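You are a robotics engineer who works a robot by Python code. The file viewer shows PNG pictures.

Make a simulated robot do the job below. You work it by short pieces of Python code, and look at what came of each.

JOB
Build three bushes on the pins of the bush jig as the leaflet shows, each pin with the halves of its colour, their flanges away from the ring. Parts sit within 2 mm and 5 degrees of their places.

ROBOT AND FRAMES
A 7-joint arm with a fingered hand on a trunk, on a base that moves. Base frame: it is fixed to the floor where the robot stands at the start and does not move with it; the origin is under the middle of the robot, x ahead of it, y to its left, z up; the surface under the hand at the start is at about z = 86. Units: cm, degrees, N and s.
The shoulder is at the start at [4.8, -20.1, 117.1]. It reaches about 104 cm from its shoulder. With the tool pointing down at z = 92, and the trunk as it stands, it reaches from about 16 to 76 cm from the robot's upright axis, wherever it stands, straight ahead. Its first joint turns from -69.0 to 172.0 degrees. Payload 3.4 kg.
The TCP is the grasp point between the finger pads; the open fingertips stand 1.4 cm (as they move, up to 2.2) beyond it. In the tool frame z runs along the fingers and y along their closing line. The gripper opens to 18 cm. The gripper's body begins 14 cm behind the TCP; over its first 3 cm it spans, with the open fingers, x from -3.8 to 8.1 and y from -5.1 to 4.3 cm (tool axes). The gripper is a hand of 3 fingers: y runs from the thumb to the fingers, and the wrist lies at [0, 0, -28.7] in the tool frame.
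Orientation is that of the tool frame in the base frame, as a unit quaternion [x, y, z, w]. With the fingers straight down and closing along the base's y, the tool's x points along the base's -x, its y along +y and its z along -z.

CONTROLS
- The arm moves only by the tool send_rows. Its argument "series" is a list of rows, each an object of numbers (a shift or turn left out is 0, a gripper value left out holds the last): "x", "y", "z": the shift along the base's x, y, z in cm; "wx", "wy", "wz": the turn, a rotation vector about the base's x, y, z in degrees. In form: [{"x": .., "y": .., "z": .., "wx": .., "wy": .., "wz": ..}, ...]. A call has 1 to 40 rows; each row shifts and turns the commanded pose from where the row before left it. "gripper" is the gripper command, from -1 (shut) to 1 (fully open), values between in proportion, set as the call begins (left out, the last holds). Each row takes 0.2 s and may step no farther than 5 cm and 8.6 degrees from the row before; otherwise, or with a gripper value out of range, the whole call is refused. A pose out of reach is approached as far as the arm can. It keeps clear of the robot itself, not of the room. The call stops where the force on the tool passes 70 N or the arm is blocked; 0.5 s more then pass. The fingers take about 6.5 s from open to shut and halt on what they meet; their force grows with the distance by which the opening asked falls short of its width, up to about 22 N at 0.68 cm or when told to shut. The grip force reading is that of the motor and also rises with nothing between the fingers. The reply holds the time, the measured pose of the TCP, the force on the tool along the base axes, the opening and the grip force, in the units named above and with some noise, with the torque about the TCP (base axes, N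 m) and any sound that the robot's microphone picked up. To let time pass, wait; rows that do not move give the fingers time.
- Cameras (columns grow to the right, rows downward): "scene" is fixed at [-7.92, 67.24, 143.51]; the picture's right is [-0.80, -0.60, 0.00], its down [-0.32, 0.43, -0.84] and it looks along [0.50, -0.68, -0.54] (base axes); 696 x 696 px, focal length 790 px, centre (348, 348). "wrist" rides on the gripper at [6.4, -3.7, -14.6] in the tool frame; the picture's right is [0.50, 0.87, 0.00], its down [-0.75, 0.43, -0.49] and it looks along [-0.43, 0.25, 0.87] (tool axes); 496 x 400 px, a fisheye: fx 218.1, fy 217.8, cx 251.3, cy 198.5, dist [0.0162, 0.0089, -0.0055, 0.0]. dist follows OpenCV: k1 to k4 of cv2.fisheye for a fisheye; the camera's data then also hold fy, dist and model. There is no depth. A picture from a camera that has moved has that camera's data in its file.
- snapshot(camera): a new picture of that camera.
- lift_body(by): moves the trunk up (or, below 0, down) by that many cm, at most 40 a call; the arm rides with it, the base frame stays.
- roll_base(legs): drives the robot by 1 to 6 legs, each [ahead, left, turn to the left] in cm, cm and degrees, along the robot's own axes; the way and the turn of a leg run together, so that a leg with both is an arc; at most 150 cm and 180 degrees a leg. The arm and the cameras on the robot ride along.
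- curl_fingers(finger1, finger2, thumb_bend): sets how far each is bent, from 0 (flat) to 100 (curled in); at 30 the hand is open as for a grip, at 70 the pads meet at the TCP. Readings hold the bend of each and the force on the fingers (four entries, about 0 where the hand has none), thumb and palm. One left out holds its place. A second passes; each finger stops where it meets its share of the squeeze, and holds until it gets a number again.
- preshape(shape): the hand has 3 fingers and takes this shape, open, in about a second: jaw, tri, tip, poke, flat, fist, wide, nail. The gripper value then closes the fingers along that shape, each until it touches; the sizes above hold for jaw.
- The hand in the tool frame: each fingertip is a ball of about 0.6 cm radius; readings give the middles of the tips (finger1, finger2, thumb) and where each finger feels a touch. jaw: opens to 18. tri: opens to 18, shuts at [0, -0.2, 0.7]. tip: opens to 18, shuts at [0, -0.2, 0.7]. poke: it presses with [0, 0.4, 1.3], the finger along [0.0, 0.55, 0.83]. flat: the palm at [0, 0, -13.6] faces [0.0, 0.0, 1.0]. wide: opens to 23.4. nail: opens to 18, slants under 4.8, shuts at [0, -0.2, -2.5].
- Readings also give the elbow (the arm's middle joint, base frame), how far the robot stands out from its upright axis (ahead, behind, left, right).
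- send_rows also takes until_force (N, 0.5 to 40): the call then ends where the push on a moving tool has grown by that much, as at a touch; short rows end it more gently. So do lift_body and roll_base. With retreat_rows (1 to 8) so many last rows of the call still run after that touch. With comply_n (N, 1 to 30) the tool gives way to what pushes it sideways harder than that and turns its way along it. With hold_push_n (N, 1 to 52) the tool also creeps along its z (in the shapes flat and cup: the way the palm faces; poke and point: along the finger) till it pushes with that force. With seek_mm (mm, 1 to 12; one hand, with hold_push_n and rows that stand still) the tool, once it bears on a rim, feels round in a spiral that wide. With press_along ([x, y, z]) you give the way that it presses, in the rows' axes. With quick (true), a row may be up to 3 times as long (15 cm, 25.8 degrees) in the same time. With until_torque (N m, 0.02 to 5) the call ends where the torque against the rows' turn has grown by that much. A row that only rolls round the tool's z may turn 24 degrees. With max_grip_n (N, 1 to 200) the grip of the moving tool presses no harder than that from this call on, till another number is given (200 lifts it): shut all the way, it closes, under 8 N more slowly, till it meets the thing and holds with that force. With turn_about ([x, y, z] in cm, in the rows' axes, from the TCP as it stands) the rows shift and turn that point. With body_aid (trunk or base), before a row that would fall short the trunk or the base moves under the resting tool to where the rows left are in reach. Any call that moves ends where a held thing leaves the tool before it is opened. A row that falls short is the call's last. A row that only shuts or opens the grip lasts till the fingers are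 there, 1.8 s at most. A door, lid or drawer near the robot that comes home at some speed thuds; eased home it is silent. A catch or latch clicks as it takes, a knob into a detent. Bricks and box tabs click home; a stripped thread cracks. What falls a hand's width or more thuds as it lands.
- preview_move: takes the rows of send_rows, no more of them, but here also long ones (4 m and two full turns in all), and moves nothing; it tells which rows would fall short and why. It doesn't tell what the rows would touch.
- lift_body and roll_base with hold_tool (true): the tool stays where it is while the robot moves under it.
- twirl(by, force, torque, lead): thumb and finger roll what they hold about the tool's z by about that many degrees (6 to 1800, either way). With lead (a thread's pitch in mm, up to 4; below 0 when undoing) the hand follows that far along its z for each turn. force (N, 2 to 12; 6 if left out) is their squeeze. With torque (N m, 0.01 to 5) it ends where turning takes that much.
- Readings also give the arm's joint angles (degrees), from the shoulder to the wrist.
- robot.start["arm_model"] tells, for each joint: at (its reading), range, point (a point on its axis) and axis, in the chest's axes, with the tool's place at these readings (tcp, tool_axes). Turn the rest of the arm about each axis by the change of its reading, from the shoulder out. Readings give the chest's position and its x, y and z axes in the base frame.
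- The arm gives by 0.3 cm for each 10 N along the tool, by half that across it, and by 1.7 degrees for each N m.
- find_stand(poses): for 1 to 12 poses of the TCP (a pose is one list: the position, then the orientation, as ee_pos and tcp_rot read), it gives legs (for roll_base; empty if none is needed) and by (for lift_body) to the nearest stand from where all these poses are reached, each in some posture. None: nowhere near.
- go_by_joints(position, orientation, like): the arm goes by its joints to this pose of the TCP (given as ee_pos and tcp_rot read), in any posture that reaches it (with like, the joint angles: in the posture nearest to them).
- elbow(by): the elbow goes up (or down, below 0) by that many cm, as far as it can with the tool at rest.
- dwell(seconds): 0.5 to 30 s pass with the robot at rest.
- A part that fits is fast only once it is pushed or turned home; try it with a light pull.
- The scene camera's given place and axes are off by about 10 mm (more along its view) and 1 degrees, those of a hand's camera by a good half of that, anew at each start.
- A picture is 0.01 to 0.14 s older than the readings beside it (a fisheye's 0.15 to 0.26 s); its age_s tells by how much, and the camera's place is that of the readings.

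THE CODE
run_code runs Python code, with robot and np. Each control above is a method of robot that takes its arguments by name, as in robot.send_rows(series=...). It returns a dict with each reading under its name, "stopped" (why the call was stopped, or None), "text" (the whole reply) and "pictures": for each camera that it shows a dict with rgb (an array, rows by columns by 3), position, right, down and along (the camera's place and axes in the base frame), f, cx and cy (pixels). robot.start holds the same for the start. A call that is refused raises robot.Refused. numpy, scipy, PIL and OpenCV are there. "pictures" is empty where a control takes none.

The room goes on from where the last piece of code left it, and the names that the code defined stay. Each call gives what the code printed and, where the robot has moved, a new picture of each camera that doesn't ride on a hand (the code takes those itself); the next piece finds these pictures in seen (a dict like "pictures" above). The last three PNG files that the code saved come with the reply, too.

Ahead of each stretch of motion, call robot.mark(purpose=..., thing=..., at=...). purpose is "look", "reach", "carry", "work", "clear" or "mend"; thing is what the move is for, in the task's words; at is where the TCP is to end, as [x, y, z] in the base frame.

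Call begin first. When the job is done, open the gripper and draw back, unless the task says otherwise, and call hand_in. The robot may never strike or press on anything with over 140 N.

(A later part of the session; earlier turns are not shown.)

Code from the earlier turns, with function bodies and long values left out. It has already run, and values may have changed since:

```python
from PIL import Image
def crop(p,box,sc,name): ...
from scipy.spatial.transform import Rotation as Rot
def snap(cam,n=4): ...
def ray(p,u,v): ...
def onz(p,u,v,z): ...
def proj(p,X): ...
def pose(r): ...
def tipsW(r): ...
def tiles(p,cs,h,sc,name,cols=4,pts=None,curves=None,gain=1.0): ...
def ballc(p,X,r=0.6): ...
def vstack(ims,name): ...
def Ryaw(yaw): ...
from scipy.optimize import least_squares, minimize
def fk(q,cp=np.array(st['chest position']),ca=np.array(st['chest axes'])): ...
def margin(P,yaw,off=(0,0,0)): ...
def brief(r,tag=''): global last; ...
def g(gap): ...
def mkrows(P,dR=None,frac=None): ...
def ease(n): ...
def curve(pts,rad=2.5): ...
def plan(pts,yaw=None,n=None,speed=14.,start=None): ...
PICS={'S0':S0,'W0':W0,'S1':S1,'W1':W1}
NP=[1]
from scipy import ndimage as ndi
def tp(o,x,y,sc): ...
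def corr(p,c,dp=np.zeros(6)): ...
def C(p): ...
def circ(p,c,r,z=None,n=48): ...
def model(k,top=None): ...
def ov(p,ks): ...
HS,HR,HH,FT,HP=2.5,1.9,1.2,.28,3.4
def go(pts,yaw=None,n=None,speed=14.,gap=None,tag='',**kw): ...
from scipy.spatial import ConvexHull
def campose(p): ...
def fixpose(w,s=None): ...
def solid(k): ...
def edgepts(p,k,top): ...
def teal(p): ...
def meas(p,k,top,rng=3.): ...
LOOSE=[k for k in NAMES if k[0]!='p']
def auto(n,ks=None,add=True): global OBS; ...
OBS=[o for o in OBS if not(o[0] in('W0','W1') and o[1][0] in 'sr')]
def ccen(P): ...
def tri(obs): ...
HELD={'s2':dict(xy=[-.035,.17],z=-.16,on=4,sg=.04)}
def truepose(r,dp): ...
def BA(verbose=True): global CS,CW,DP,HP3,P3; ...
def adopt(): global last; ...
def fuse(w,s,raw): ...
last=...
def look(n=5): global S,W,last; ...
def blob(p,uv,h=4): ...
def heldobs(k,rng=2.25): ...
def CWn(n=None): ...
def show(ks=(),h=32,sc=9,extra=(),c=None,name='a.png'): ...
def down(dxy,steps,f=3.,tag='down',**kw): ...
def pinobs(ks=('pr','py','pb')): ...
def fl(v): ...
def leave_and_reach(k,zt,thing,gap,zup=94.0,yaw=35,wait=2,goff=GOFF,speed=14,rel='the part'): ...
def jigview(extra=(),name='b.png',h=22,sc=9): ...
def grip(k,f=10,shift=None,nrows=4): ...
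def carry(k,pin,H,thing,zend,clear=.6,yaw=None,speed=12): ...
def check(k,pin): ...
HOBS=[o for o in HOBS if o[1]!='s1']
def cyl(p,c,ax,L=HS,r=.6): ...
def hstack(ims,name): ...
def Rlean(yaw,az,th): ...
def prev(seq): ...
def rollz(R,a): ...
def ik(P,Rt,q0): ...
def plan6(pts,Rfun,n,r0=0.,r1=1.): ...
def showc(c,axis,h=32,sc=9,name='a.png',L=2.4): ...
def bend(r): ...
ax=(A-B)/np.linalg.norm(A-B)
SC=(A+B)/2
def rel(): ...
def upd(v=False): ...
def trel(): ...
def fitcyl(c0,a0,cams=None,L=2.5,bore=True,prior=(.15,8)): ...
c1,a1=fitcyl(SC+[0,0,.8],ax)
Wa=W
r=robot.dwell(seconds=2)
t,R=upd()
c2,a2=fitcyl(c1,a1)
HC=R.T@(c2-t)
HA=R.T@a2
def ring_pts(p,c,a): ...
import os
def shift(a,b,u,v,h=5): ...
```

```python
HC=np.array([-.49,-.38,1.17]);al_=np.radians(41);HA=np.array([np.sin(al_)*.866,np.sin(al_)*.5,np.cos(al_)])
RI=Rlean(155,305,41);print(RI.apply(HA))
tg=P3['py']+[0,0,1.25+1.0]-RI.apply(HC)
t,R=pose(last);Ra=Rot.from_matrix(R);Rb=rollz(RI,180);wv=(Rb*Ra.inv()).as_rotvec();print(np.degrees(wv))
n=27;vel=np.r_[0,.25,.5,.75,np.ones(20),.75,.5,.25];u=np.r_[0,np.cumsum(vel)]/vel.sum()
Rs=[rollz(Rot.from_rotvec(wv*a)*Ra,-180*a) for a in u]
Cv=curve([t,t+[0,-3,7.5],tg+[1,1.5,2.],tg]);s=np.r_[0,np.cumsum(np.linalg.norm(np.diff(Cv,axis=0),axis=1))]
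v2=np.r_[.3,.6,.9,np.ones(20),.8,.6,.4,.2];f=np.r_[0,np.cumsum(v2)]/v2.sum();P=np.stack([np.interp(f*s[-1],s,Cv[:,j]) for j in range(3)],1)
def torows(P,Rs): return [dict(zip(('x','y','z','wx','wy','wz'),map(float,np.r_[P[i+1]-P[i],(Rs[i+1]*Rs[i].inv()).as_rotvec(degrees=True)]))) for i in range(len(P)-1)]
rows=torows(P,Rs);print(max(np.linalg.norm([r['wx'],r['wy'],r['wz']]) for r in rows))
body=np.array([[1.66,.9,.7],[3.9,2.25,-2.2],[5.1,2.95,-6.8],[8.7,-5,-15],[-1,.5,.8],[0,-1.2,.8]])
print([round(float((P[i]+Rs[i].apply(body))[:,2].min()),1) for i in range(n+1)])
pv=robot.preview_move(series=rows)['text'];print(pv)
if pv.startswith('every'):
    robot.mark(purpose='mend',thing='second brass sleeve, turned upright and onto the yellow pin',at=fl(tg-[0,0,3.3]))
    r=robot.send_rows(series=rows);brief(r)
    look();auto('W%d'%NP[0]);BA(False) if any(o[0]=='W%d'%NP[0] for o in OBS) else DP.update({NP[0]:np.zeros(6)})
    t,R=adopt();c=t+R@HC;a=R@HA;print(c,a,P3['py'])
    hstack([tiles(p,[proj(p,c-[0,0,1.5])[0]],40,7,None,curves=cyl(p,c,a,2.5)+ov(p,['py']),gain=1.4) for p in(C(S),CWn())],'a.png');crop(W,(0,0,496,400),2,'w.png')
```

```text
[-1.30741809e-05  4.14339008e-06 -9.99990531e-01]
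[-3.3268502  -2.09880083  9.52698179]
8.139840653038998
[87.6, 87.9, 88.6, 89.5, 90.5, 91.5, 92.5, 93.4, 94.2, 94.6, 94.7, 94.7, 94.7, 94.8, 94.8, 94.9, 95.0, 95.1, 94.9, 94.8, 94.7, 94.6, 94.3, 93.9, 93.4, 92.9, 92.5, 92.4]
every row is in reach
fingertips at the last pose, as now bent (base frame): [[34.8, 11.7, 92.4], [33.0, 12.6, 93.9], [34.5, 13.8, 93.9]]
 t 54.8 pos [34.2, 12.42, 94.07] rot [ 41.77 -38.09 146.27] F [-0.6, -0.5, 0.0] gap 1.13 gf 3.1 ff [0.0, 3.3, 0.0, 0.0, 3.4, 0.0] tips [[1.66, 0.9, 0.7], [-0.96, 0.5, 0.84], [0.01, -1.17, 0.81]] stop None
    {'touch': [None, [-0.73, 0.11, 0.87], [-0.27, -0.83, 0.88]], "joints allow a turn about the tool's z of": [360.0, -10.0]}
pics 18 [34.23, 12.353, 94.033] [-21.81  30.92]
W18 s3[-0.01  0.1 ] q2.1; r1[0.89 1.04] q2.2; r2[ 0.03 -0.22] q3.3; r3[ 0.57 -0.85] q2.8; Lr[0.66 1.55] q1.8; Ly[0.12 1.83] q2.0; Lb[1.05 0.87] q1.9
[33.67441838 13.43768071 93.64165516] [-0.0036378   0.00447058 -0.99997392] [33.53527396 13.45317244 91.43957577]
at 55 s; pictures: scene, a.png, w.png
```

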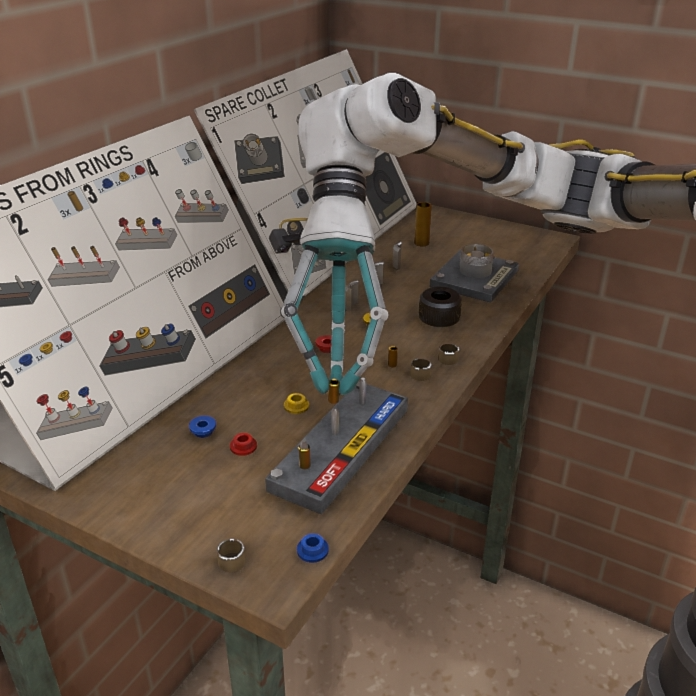

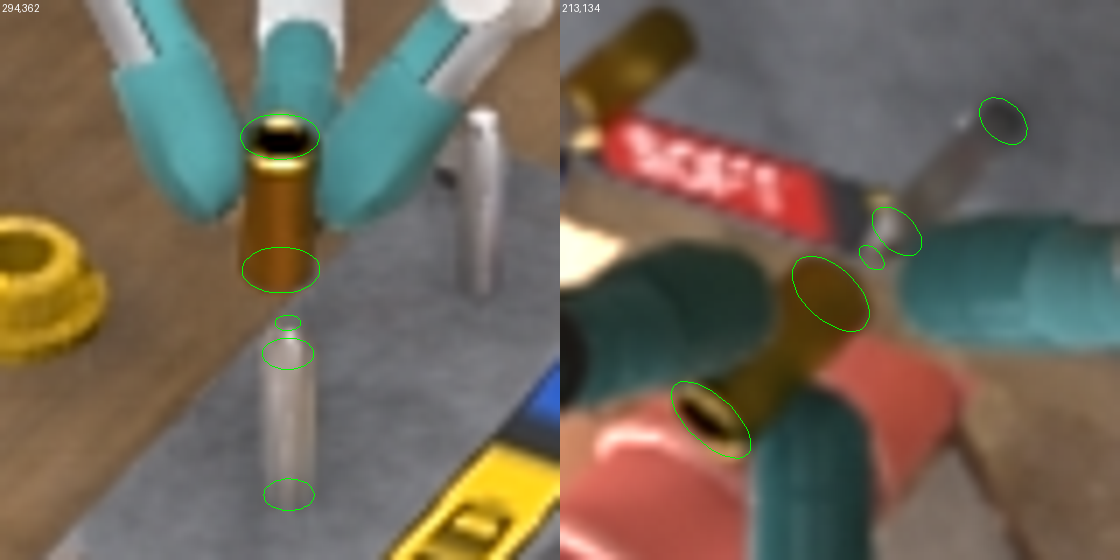

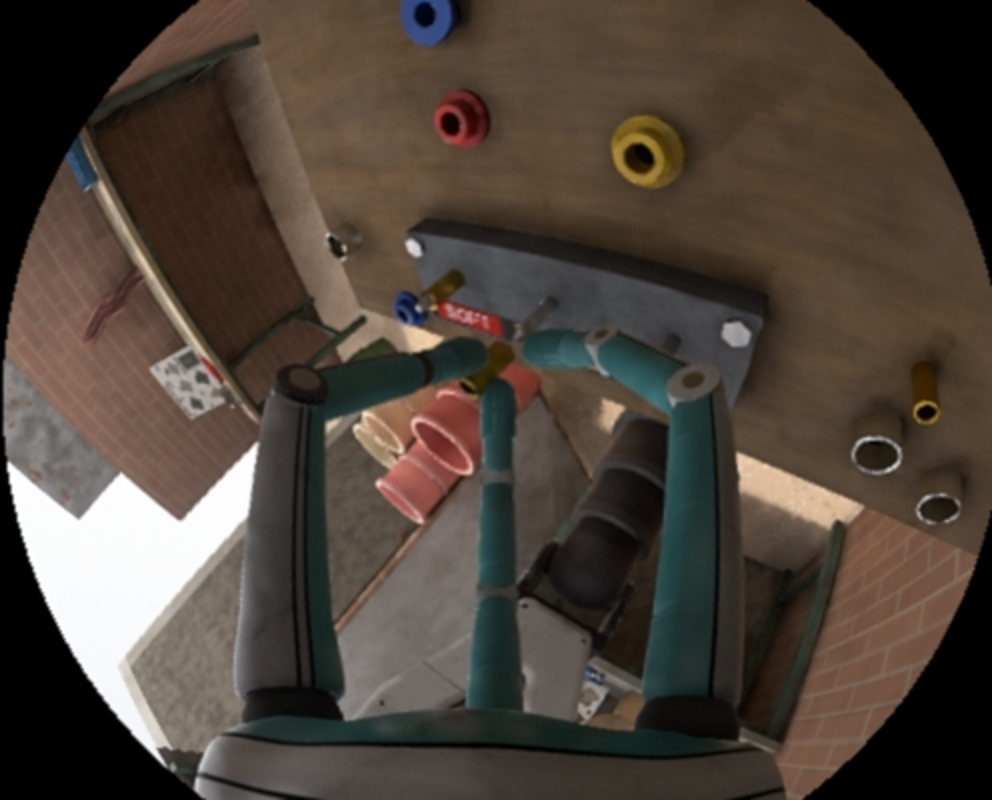

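```python
OBS=[o for o in OBS if (o[0],o[1]) not in(('W18','r1'),('W18','Lb'))];BA();t,R=adopt();c=t+R@HC;a=R@HA
c2,a2=fitcyl(c,a);print(c,a,'fit',c2,a2,'mouth',c2+1.25*a2,P3['py'])
cs=[proj(p,c-[0,0,1.2])[0] for p in(C(S),CWn())]
hstack([tiles(p,[q],24,12,None,curves=cyl(p,c,a,2.5)+ov(p,['py']),gain=1.9) for p,q in zip((C(S),CWn()),cs)],'a.png')
hstack([tiles(p,[q],24,12,None,gain=2.1) for p,q in zip((C(S),CWn()),cs)],'b.png')
```

```text
CS [ 0.12  0.66 -0.52 -0.14  0.01 -0.27] CW [ 0.23  0.11 -1.36  0.11 -0.21 -0.07] dl [ 0.12 -0.01] cost 87.3 zsd [0.05 0.05 0.05 0.06]
s1[43.02 34.56 88.61]; s2[36.2  34.7  88.61]; s3[37.6  -4.02 88.61]; r1[31.05 32.71 87.8 ]; r2[33.51 -4.22 87.8 ]; r3[32.54 -9.44 87.8 ]; Lr[41.67 19.74 87.32]; Ly[41.76 10.38 87.32]; Lb[25.83 27.04 87.32]; Ur[46.65 -1.83 87.32]; Uy[ 45.23 -10.71  87.32]; Ub[47.11 20.57 87.32]; pr[32.72 19.79 91.44]; py[33.54 13.45 91.44]; pb[34.35  7.11 91.44]
DP {13: [0.04, 0.05, -0.03, 0.08, 0.12, -0.1], 14: [-0.01, -0.11, 0.04, -0.07, -0.02, 0.29], 15: [-0.03, 0.02, 0.08, -0.09, -0.0, 0.0], 16: [0.03, 0.04, -0.12, 0.08, 0.04, -0.0], 17: [0.02, 0.04, -0.06, 0.06, 0.04, 0.02], 18: [0.07, 0.03, 0.07, -0.08, -0.03, -0.1]} H {'s2': [-0.08, 0.2, -0.32]}
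[(('S0', 'Ly'), [0.5, 2.1]), (('heldz', 's2'), [2.2])]
[33.6638691  13.43603207 93.6243122 ] [-0.00242898  0.00343056 -0.9999817 ] fit [33.73601534 13.44136533 93.64172066] [ 0.02599602 -0.02841293 -0.99925818] mouth [33.76851037 13.40584916 92.39264794] [33.53908478 13.45449851 91.43825255]
at 55 s; pictures: a.png, b.png
```

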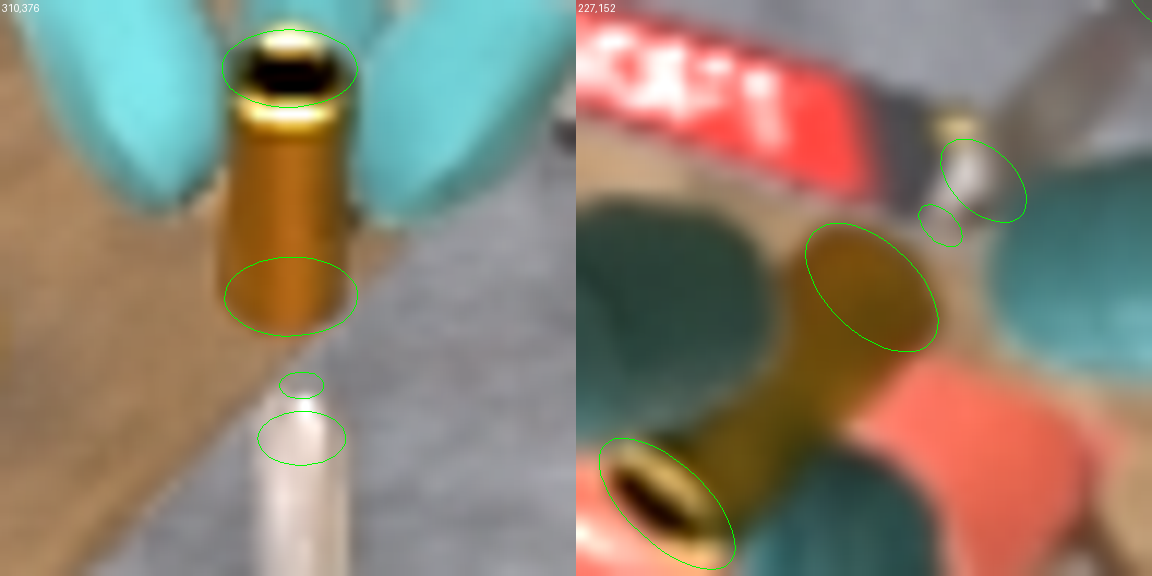

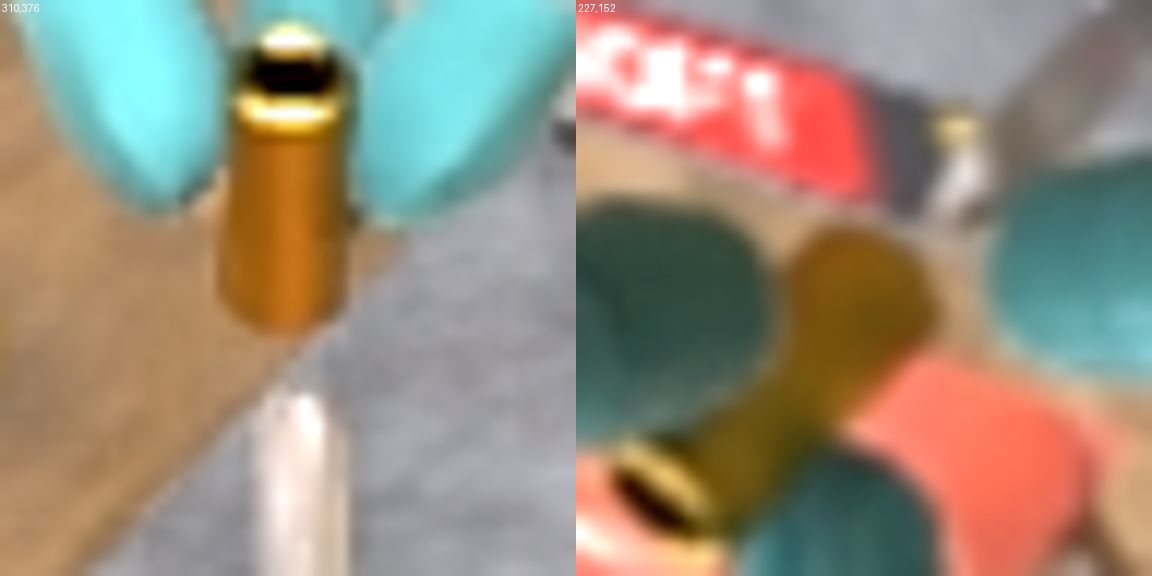

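```python
r=down([-.12,-.11],[.15,.25,.2,.15,.1,.1,.1,.1,.12,.15,.18,.2,.25,.3,.3,.3,.2,.15],f=2)
look();DP[NP[0]]=np.zeros(6);t,R=adopt();c=t+R@HC;a=R@HA;print(c)
hstack([tiles(p,[proj(p,c-[0,0,.5])[0]],32,9,None,curves=cyl(p,c,a,2.5)+ov(p,['py']),gain=1.7) for p in(C(S),CWn())],'a.png')
```

```text
down t 58.7 pos [34.16, 12.23, 90.76] rot [ 41.95 -38.11 146.2 ] F [-0.3, 0.6, 0.2] gap 1.15 gf 3.4 ff [0.0, 3.1, 0.0, 0.1, 3.6, 0.1] tips [[1.66, 0.9, 0.7], [-0.85, 0.42, 0.8], [-0.02, -1.33, 0.81]] stop None
    {'touch': [None, [-0.84, 0.0, 0.9], [-0.33, -0.93, 0.74]], "joints allow a turn about the tool's z of": [360.0, 0.0]}
went 3.34 of 3.3
pics 19 [34.102, 12.273, 90.797] [-21.89  30.96]
[33.45886058 13.33039832 90.32617043]
at 59 s; pictures: scene, a.png
```

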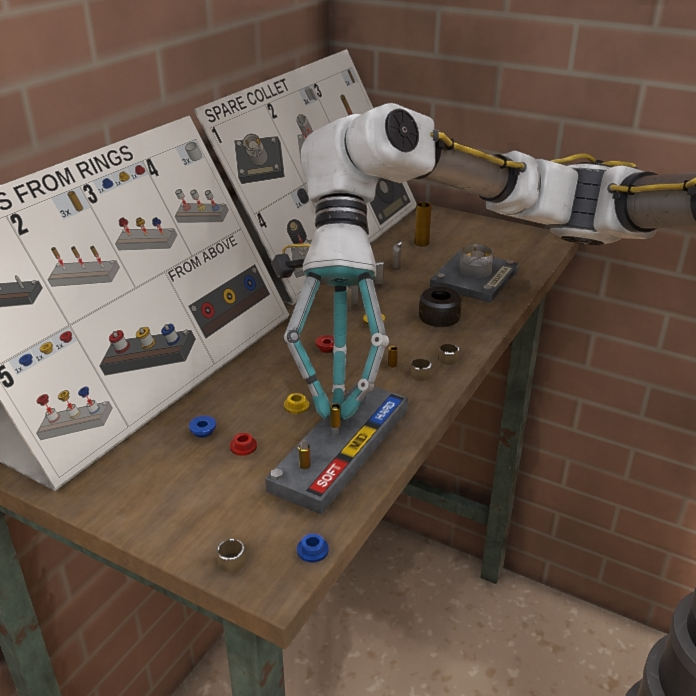

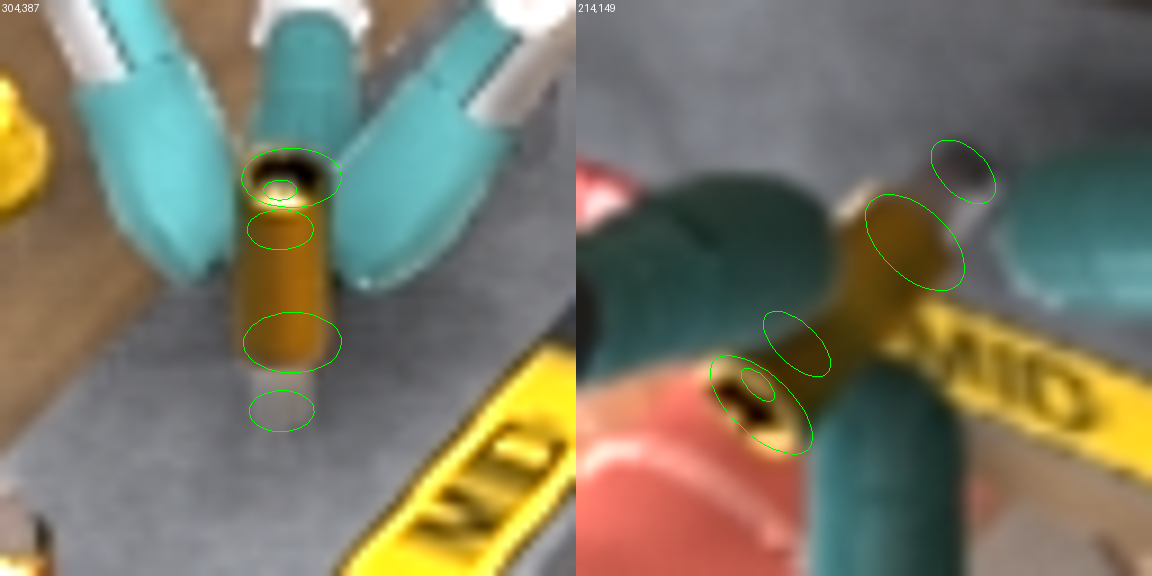

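```python
t,R=pose(last)
robot.mark(purpose='clear',thing='second brass sleeve',at=fl(t+[0,0,5]))
r=robot.send_rows(series=[dict(x=0.)],gripper=g(2.7),max_grip_n=8);brief(r,'open')
tg=np.r_[P3['s3'][:2],90.6]
rows,P,Rs=plan6([t+[0,0,6.5],tg+[0,0,5],tg],Ryaw(75),25,.2,.9)
print(max(np.linalg.norm([r['wx'],r['wy'],r['wz']]) for r in rows),[(round(P[i][1],1),round(float((P[i]+Rs[i].apply(body))[:,2].min()),1)) for i in range(len(P))])
pv=robot.preview_move(series=rows)['text'];print(pv)
if pv.startswith('every'):
    robot.mark(purpose='reach',thing='third brass sleeve',at=fl([tg[0],tg[1],87.9]))
    r=robot.send_rows(series=rows);brief(r)
    t,R=upd(True);print(t,R.T@(P3['s3']-t));show(['s3','r2'],h=48,sc=6)
    ZJ=88.05;jigview(model('s',np.r_[P3['pr'][:2],ZJ+HS])+model('s',np.r_[P3['py'][:2],ZJ+HS]));crop(W,(0,0,496,400),2,'w.png')
```

```text
open t 60.0 pos [34.16, 12.21, 90.75] rot [ 41.77 -38.09 146.27] F [0.6, -0.9, 0.6] gap 2.87 gf 0.0 ff [0.0, 0.0, 0.1, 0.0, 0.0, 0.0] tips [[1.79, 1.01, 0.71], [-1.8, 1.01, 0.7], [-0.02, -2.01, 0.72]] stop None
    {'mean force': [-0.18, 0.09, 0.12], "joints allow a turn about the tool's z of": [360.0, 0.0]}
7.934366563909049 [(np.float64(12.2), 89.0), (np.float64(12.2), 89.1), (np.float64(12.2), 89.4), (np.float64(12.2), 89.9), (np.float64(12.2), 90.6), (np.float64(12.2), 91.5), (np.float64(12.2), 92.6), (np.float64(12.2), 93.8), (np.float64(11.6), 94.9), (np.float64(10.2), 95.4), (np.float64(8.7), 95.3), (np.float64(7.2), 95.2), (np.float64(5.6), 95.1), (np.float64(4.0), 95.0), (np.float64(2.4), 95.0), (np.float64(0.8), 94.9), (np.float64(-0.7), 94.9), (np.float64(-2.1), 94.8), (np.float64(-3.3), 94.3), (np.float64(-3.9), 93.3), (np.float64(-4.0), 92.3), (np.float64(-4.0), 91.4), (np.float64(-4.0), 90.7), (np.float64(-4.0), 90.2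), (np.float64(-4.0), 89.9), (np.float64(-4.0), 89.8)]
every row is in reach
fingertips at the last pose, as now bent (base frame): [[36.1, -5.4, 90.0], [37.1, -2.0, 89.9], [39.5, -4.5, 90.0]]
 t 65.4 pos [37.59, -3.97, 90.59] rot [-0.12  0.25 75.46] F [0.1, 0.5, -0.9] gap 2.81 gf 0.1 ff [0.1, 0.1, 0.1, 0.0, 0.0, 0.1] tips [[1.65, 0.98, 0.74], [-1.8, 1.01, 0.7], [-0.02, -2.01, 0.72]] stop None
    {"joints allow a turn about the tool's z of": [250.0, -90.0]}
pics 20 [37.589, -4.024, 90.56] [-0.08 -0.24]
W20 s3[0.03 0.67] q1.8; r3[-0.24  0.57] q3.9; Lr[-0.11 -1.22] q2.0; Ly[-0.05 -0.86] q2.1; Lb[-0.35 -0.85] q1.9; Uy[-0.11  0.38] q2.5; Ub[-2.04  5.56] q0.8
CS [ 0.21  0.66 -0.5  -0.14 -0.04 -0.23] CW [ 0.24  0.09 -1.36  0.06 -0.23 -0.11] dl [ 0.12 -0.01] cost 92.1 zsd [0.05 0.05 0.05 0.06]
s1[43.02 34.56 88.61]; s2[36.2  34.7  88.61]; s3[37.59 -3.96 88.61]; r1[31.05 32.71 87.79]; r2[33.5  -4.19 87.79]; r3[32.53 -9.39 87.79]; Lr[41.68 19.74 87.31]; Ly[41.77 10.38 87.31]; Lb[25.84 27.04 87.31]; Ur[46.67 -1.82 87.31]; Uy[ 45.24 -10.68  87.31]; Ub[47.13 20.57 87.31]; pr[32.73 19.79 91.42]; py[33.54 13.46 91.42]; pb[34.36  7.12 91.42]
DP {14: [-0.01, -0.11, 0.04, -0.07, -0.02, 0.3], 15: [-0.03, 0.02, 0.08, -0.08, -0.0, 0.02], 16: [0.03, 0.04, -0.12, 0.08, 0.04, 0.01], 17: [0.02, 0.04, -0.06, 0.06, 0.04, 0.03], 18: [0.08, 0.04, 0.05, -0.1, -0.02, -0.2], 20: [-0.01, -0.02, 0.05, 0.22, -0.03, 0.06]} H {'s2': [-0.08, 0.2, -0.32]}
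[(('S0', 'Ly'), [0.7, 2.1]), (('heldz', 's2'), [2.0])]
[37.58009405 -4.04264428 90.61152536] [-0.08233918  0.00830729  1.99894025]
at 65 s; pictures: scene, a.png, b.png, w.png
```

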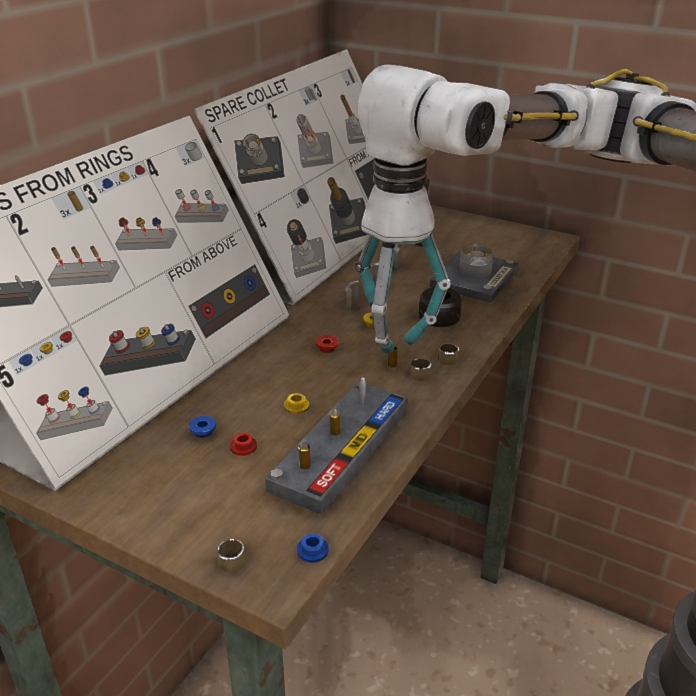

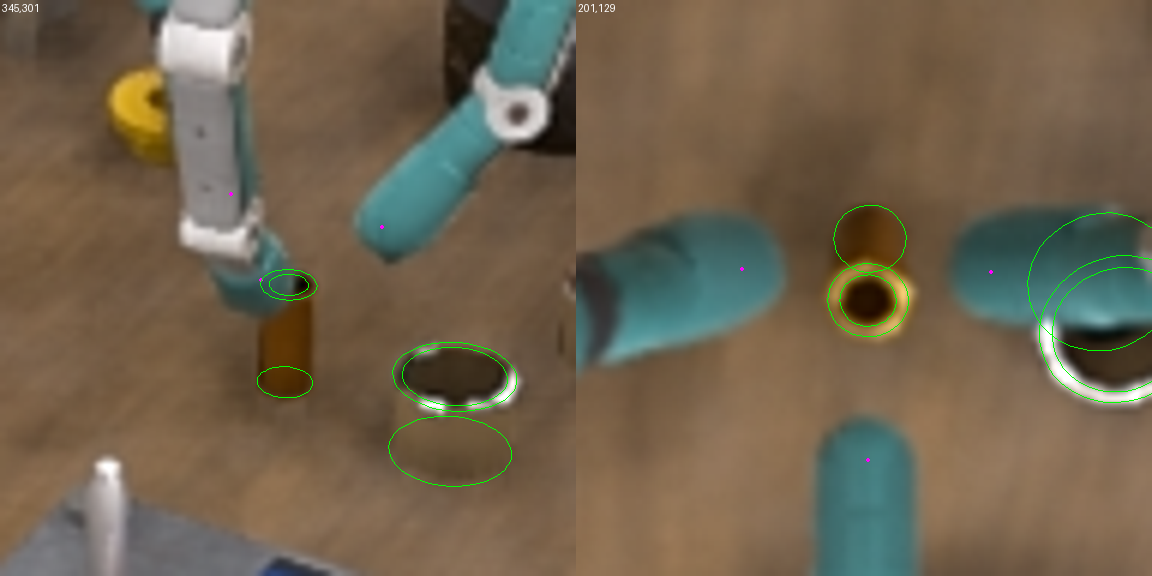

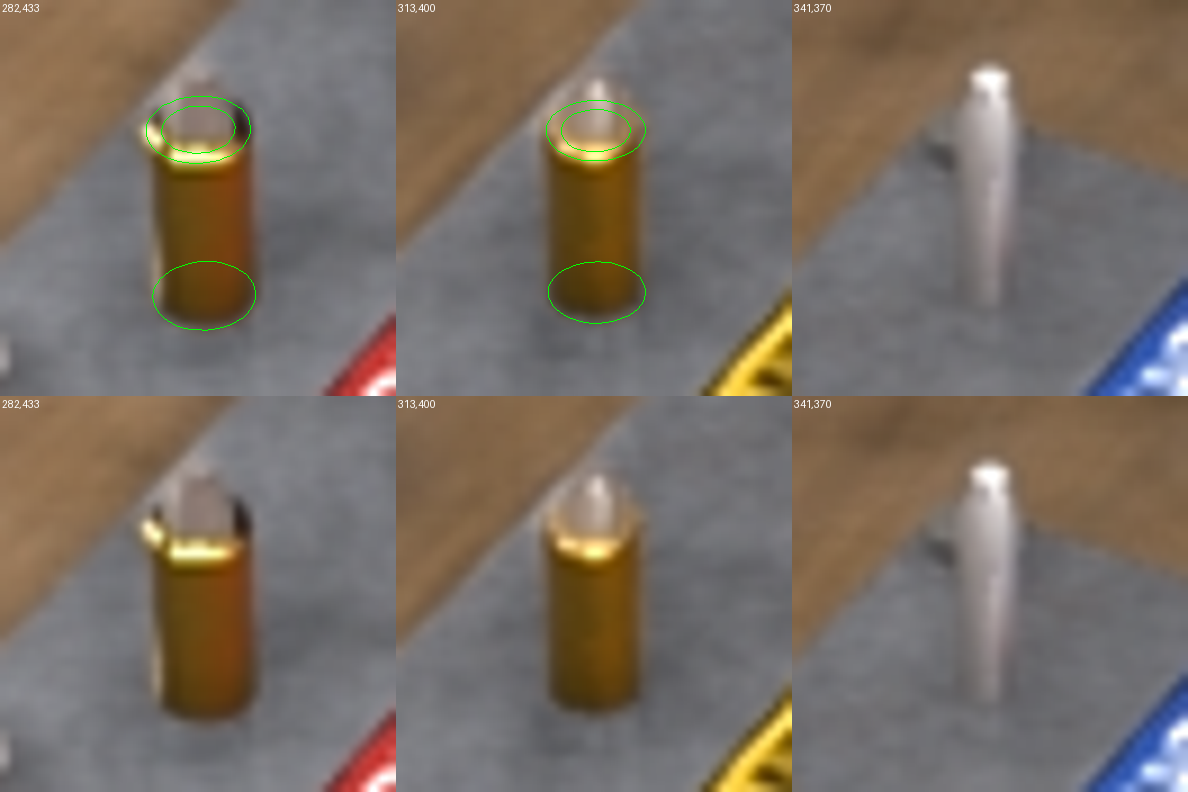

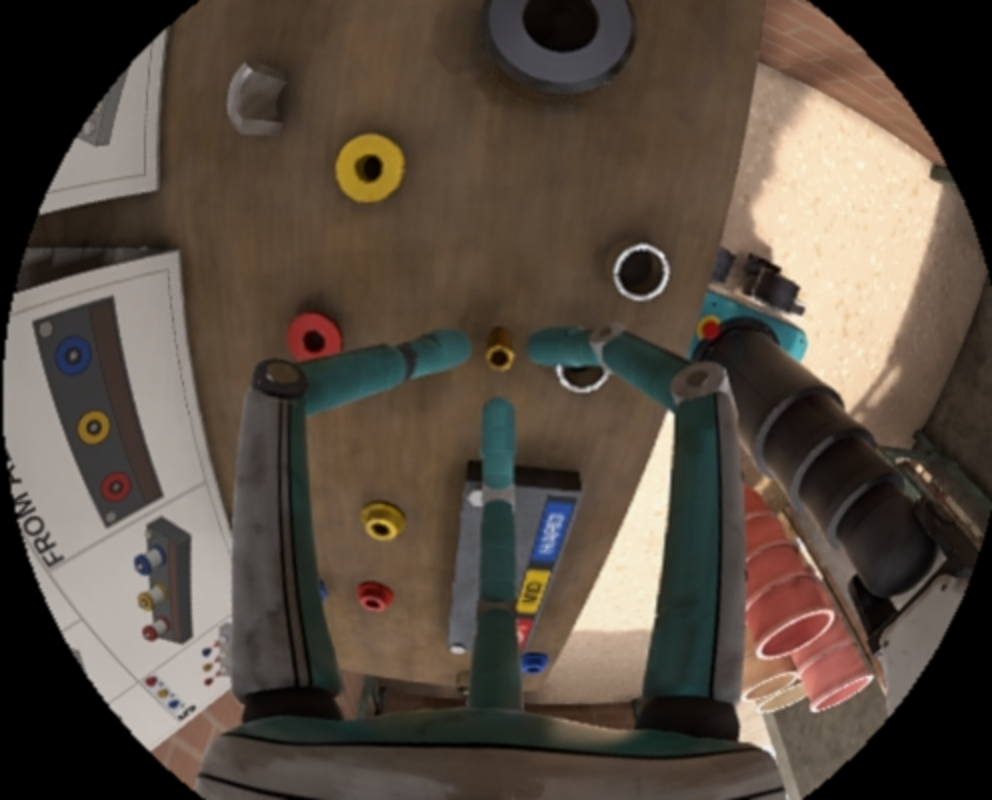

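```python
def grip(k,rc,shift=None,over=(.3,.12)):
    t0,R0=pose(last);z0=(R0.T@(P3[k]-t0))[2]
    r=robot.curl_fingers(finger1=bend(rc-over[0]),finger2=bend(rc-over[0]),thumb_bend=bend(rc-over[1]));brief(r,'grip')
    if k in LOOSE: LOOSE.remove(k)
    ff=np.array(r['finger forces'])[[0,1,4]];ok=ff.min()>1.0
    look();c,rad=ccen(last['fingertips']);print('centre',c.round(2),round(rad,2),ok)
    auto('W%d'%NP[0])
    if ok:
        c2,rad2=ccen(last['touch']);print('touch centre',c2.round(2),round(rad2,2));c=(c+c2)/2
        HELD[k]=dict(xy=c.tolist(),z=z0,on=NP[0],sg=.07);HP3[k]=np.r_[c,z0];heldobs(k,3)
    BA(False);DP.setdefault(NP[0],np.zeros(6));t,R=adopt()
    if ok: print('H',HP3[k].round(2),'hand',t.round(2))
    show([],extra=model(k,t+R@HP3[k]) if ok else model(k),name='b.png');return ok
go([[*P3['s3'][:2],87.88]],yaw=75,n=5)
ok=grip('s3',.98)
```

```text
t 66.7 pos [37.46, -3.87, 87.96] rot [ 0.    0.25 74.79] F [0.0, 0.2, 0.2] gap 2.81 gf 0.1 ff [0.0, 0.1, 0.1, 0.0, 0.0, 0.1] tips [[1.65, 0.98, 0.74], [-1.8, 1.01, 0.7], [-0.02, -2.01, 0.72]] stop None
    {"joints allow a turn about the tool's z of": [250.0, -90.0]}
grip t 68.0 pos [37.48, -3.89, 87.96] rot [-0.12  0.12 74.79] F [0.4, -0.8, 0.3] gap 0.28 gf 3.8 ff [2.8, 2.6, 0.0, 0.0, 3.2, 0.0] tips [[0.81, 0.65, 0.71], [-1.08, 0.57, 0.84], [0.09, -0.99, 0.75]] stop None
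    {'mean force': [0.05, 0.2, 0.13], 'touch': [[0.47, 0.28, 0.8], [-0.51, 0.46, 0.86], [0.03, -0.51, 0.74]]}
pics 21 [37.549, -3.925, 87.899] [-0.09 -0.15]
centre [-0.11  0.08] 1.09 True
W21 r3[1.24 0.8 ] q3.8; Lr[-0.13 -0.2 ] q2.1; Ly[-0.16  0.19] q2.1; Lb[-0.31 -0.23] q1.9; Ur[0.02 0.18] q1.3; Uy[ 0.53 -0.17] q2.4; Ub[-4.08 -1.48] q0.8
touch centre [-0.08  0.07] 0.59
held S [-1.37 -0.57] 2.2 0.53
held W [-0.25  0.05] 2.5 0.51
H [-0.09  0.03 -0.73] hand [37.57 -3.92 87.86]
at 68 s; pictures: scene, b.png
```

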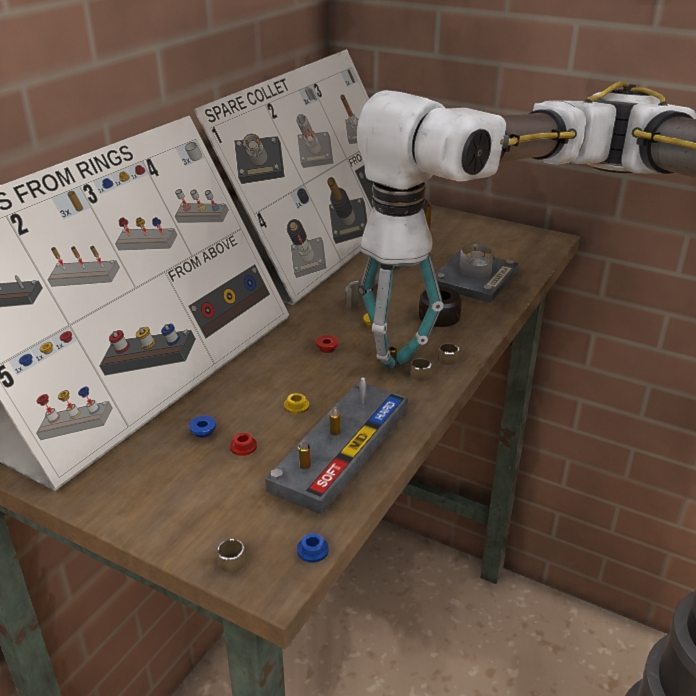

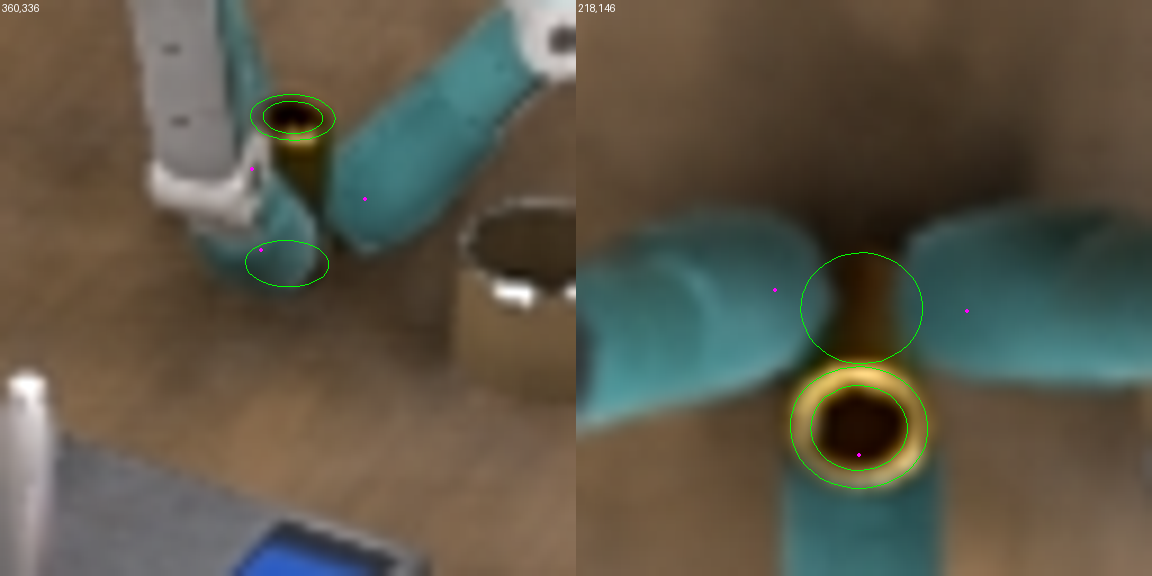

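```python
def check(k,pin):
    look();auto('W%d'%NP[0]);heldobs(k);BA();t,R=adopt()
    X=t+R@HP3[k];print('top',X.round(2),'pin',P3[pin].round(2),'d',(P3[pin]-X).round(2));show([pin],extra=model(k,X),h=26,sc=11);show([],name='b.png',h=26,sc=11);return X
X=carry('s3','pb',HS,'third brass sleeve, onto the blue pin',90.55,yaw=35,speed=10)
```

```text
carry t 70.9 pos [34.22, 7.27, 93.91] rot [-0.35  0.   34.66] F [0.6, -0.7, -0.5] gap 0.23 gf 5.9 ff [3.4, 3.6, 0.2, 0.0, 4.8, 0.0] tips [[0.96, 0.47, 0.76], [-0.91, 0.63, 0.79], [0.03, -0.87, 0.72]] stop None
    {'touch': [[0.48, 0.26, 0.88], [-0.49, 0.42, 0.77], [0.0, -0.45, 0.79]], "joints allow a turn about the tool's z of": [200.0, -140.0]}
pics 22 [34.231, 7.294, 93.859] [ 0.08 -0.33]
W22 r2[1.42 1.31] q2.8; Ur[0.21 0.28] q1.5; Uy[0.41 0.4 ] q2.4; Ub[-0.15 -0.16] q1.8
held S [1.28 0.76] 2.6 0.42
held W [2.1  0.11] 1.8 0.44
CS [ 0.18  0.6  -0.51 -0.19 -0.03 -0.23] CW [ 0.23  0.08 -1.35  0.03 -0.22 -0.13] dl [ 0.12 -0.01] cost 119.1 zsd [0.05 0.05 0.04 0.05]
s1[43.03 34.57 88.6 ]; s2[36.21 34.7  88.6 ]; s3[37.57 -3.94 88.6 ]; r1[31.05 32.71 87.79]; r2[33.45 -4.11 87.79]; r3[32.49 -9.37 87.79]; Lr[41.68 19.74 87.3 ]; Ly[41.76 10.4  87.3 ]; Lb[25.85 27.04 87.3 ]; Ur[46.67 -1.8  87.3 ]; Uy[ 45.24 -10.66  87.3 ]; Ub[47.13 20.58 87.3 ]; pr[32.73 19.8  91.42]; py[33.54 13.46 91.42]; pb[34.36  7.13 91.42]
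DP {16: [0.03, 0.04, -0.12, 0.08, 0.04, 0.01], 17: [0.03, 0.04, -0.06, 0.06, 0.05, 0.03], 18: [0.07, 0.07, 0.03, -0.11, 0.0, -0.32], 20: [-0.03, -0.0, 0.07, 0.14, -0.03, 0.01], 21: [0.03, 0.01, -0.02, 0.05, 0.1, 0.12], 22: [-0.04, -0.06, 0.01, 0.0, -0.13, 0.1]} H {'s2': [-0.08, 0.19, -0.31], 's3': [-0.06, 0.08, -0.7]}
[(('S0', 'Ly'), [0.4, 2.1]), (('S21', 'held s3'), [4.3, 0.7]), (('W21', 'held s3'), [2.2, 0.4]), (('W22', 'held s3'), [-5.5, -0.5]), (('heldz', 's2'), [2.2])]
top [34.2   7.34 94.57] pin [34.36  7.13 91.42] d [ 0.16 -0.21 -3.15]
at 71 s; pictures: scene, a.png, b.png
```

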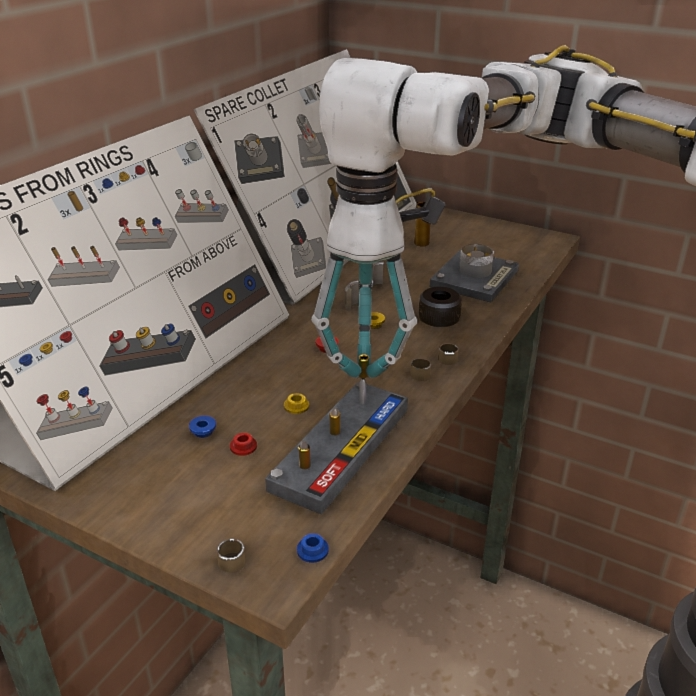

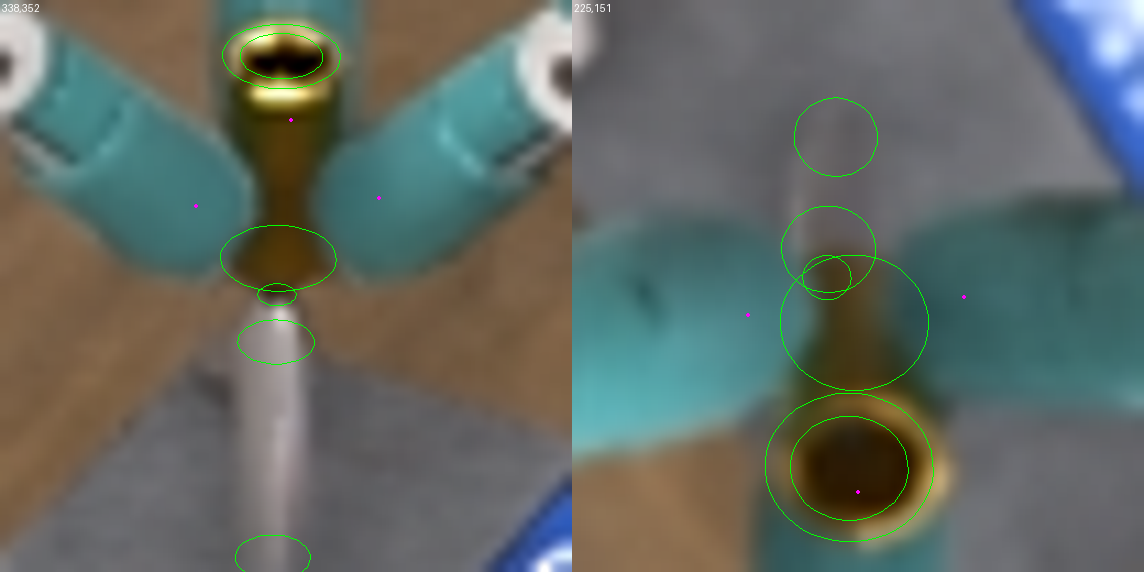

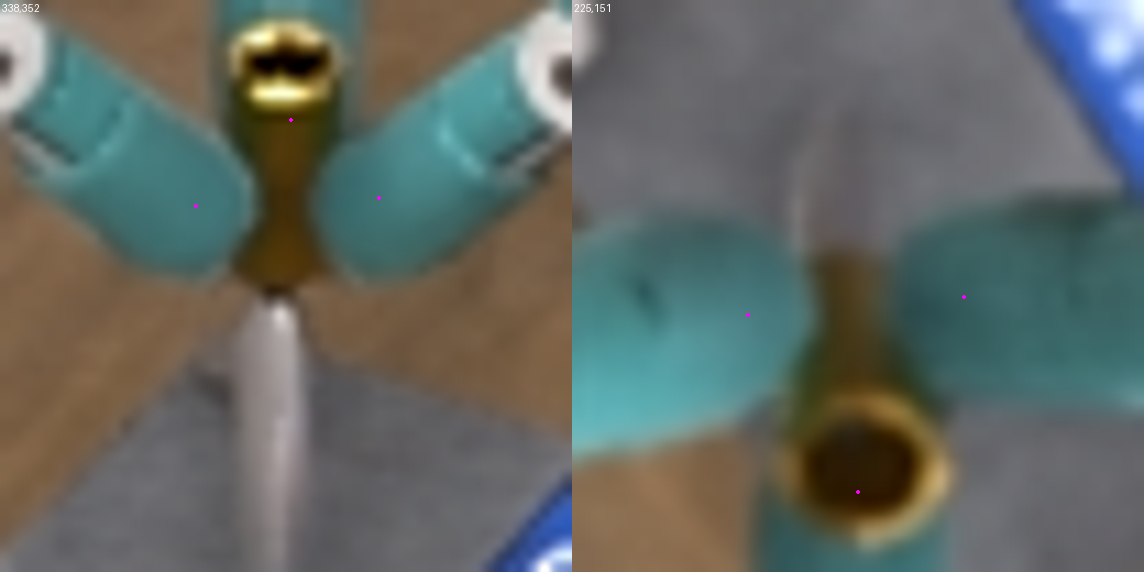

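```python
r=down([.12,-.14],[.15,.2,.2,.12,.1,.1,.12,.15,.2,.3,.4,.5,.45,.4,.3,.2,.1,.1,.08,.05],f=2.5)
look();DP[NP[0]]=np.zeros(6);t,R=adopt();X=t+R@HP3['s3'];print(X);show(['pb'],extra=model('s',np.r_[P3['pb'][:2],ZJ+HS]),h=26,sc=11)
```

```text
down t 75.4 pos [34.51, 7.0, 89.85] rot [-0.23  0.   34.66] F [0.0, 1.9, 1.2] gap 0.22 gf 6.0 ff [3.9, 4.2, 0.1, 0.0, 4.2, 0.1] tips [[0.96, 0.47, 0.76], [-0.91, 0.63, 0.79], [0.03, -0.87, 0.72]] stop stopped in row 20: the force on the tool changed by as much as was asked; the commanded pose now lies on the row's line, as far along as the tool got
    {'touch': [[0.5, 0.26, 0.84], [-0.55, 0.44, 0.77], [0.03, -0.39, 0.7]], "joints allow a turn about the tool's z of": [200.0, -140.0], 'stopped in row 20': "the force on the tool changed by as much as was asked; the commanded pose now lies on the row's line, as far along as the tool got"}
went 4.02 of 4.22
pics 23 [34.48, 6.971, 89.839] [ 0.07 -0.24]
[34.48679071  7.07693417 90.54004729]
at 75 s; pictures: scene, a.png
```

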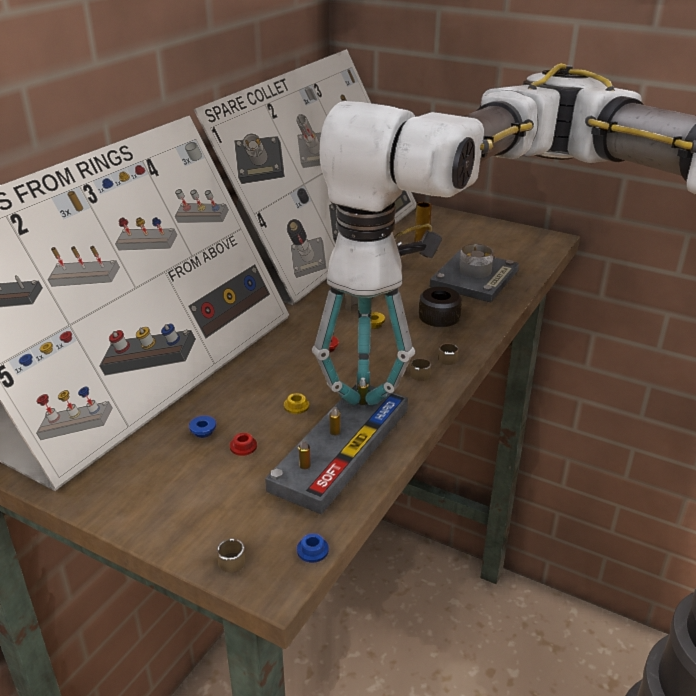

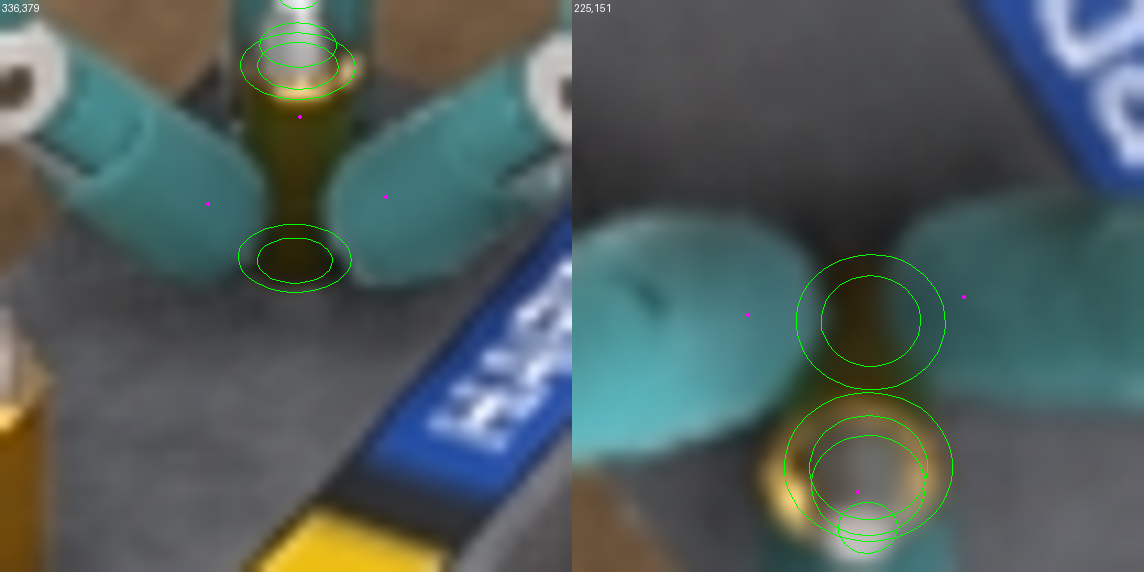

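```python
def dropheld(k):
    global HOBS
    HELD.pop(k,None);HOBS=[o for o in HOBS if o[1]!=k]
dropheld('s3')
OBS=[o for o in OBS if o[0] not in('W8','W12','W16','W17') and not(o[0]=='W22' and o[1]=='r2')]
Z0=np.zeros(3)
leave_and_reach('Ly',87.65,'yellow half, flange down',3.6,goff=Z0,rel='third brass sleeve',zup=93.2,speed=11)
t,R=upd();print(t,'part in tool',R.T@(P3['Ly']-t));show(['Ly'])
jigview(sum([model('s',np.r_[P3[k][:2],ZJ+HS]) for k in('pr','py','pb')],[]))
```

```text
open t 77.0 pos [34.54, 6.98, 89.82] rot [-0.23  0.   34.66] F [0.7, 0.3, -0.7] gap 3.61 gf 0.1 ff [0.1, 0.0, 0.1, 0.0, 0.0, 0.0] tips [[2.08, 1.32, 0.7], [-2.13, 1.34, 0.68], [-0.06, -2.39, 0.69]] stop None
    {'mean force': [-0.07, 0.19, 0.49], "joints allow a turn about the tool's z of": [200.0, -140.0]}
reach t 79.5 pos [41.84, 10.32, 87.79] rot [ 0.12 -0.12 35.28] F [0.0, 0.0, 0.4] gap 3.6 gf 0.1 ff [0.0, 0.0, 0.1, 0.1, 0.1, 0.0] tips [[2.08, 1.32, 0.7], [-2.08, 1.25, 0.73], [-0.06, -2.39, 0.69]] stop None
    {"joints allow a turn about the tool's z of": [210.0, -130.0]}
aim [41.76 10.4  87.65]
pics 24 [41.79, 10.249, 87.812] [0.05 0.05]
W24 r1[-0.63 -0.72] q2.5; Lr[-1.   -0.77] q1.9; Ly[-1.15 -0.91] q1.9; Lb[-0.54 -0.77] q2.0; Ur[-1.07 -0.75] q1.6
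[41.75242074 10.3324916  87.8176684 ] part in tool [-0.03795752  0.02655047  0.51286124]
at 79 s; pictures: scene, a.png, b.png
```

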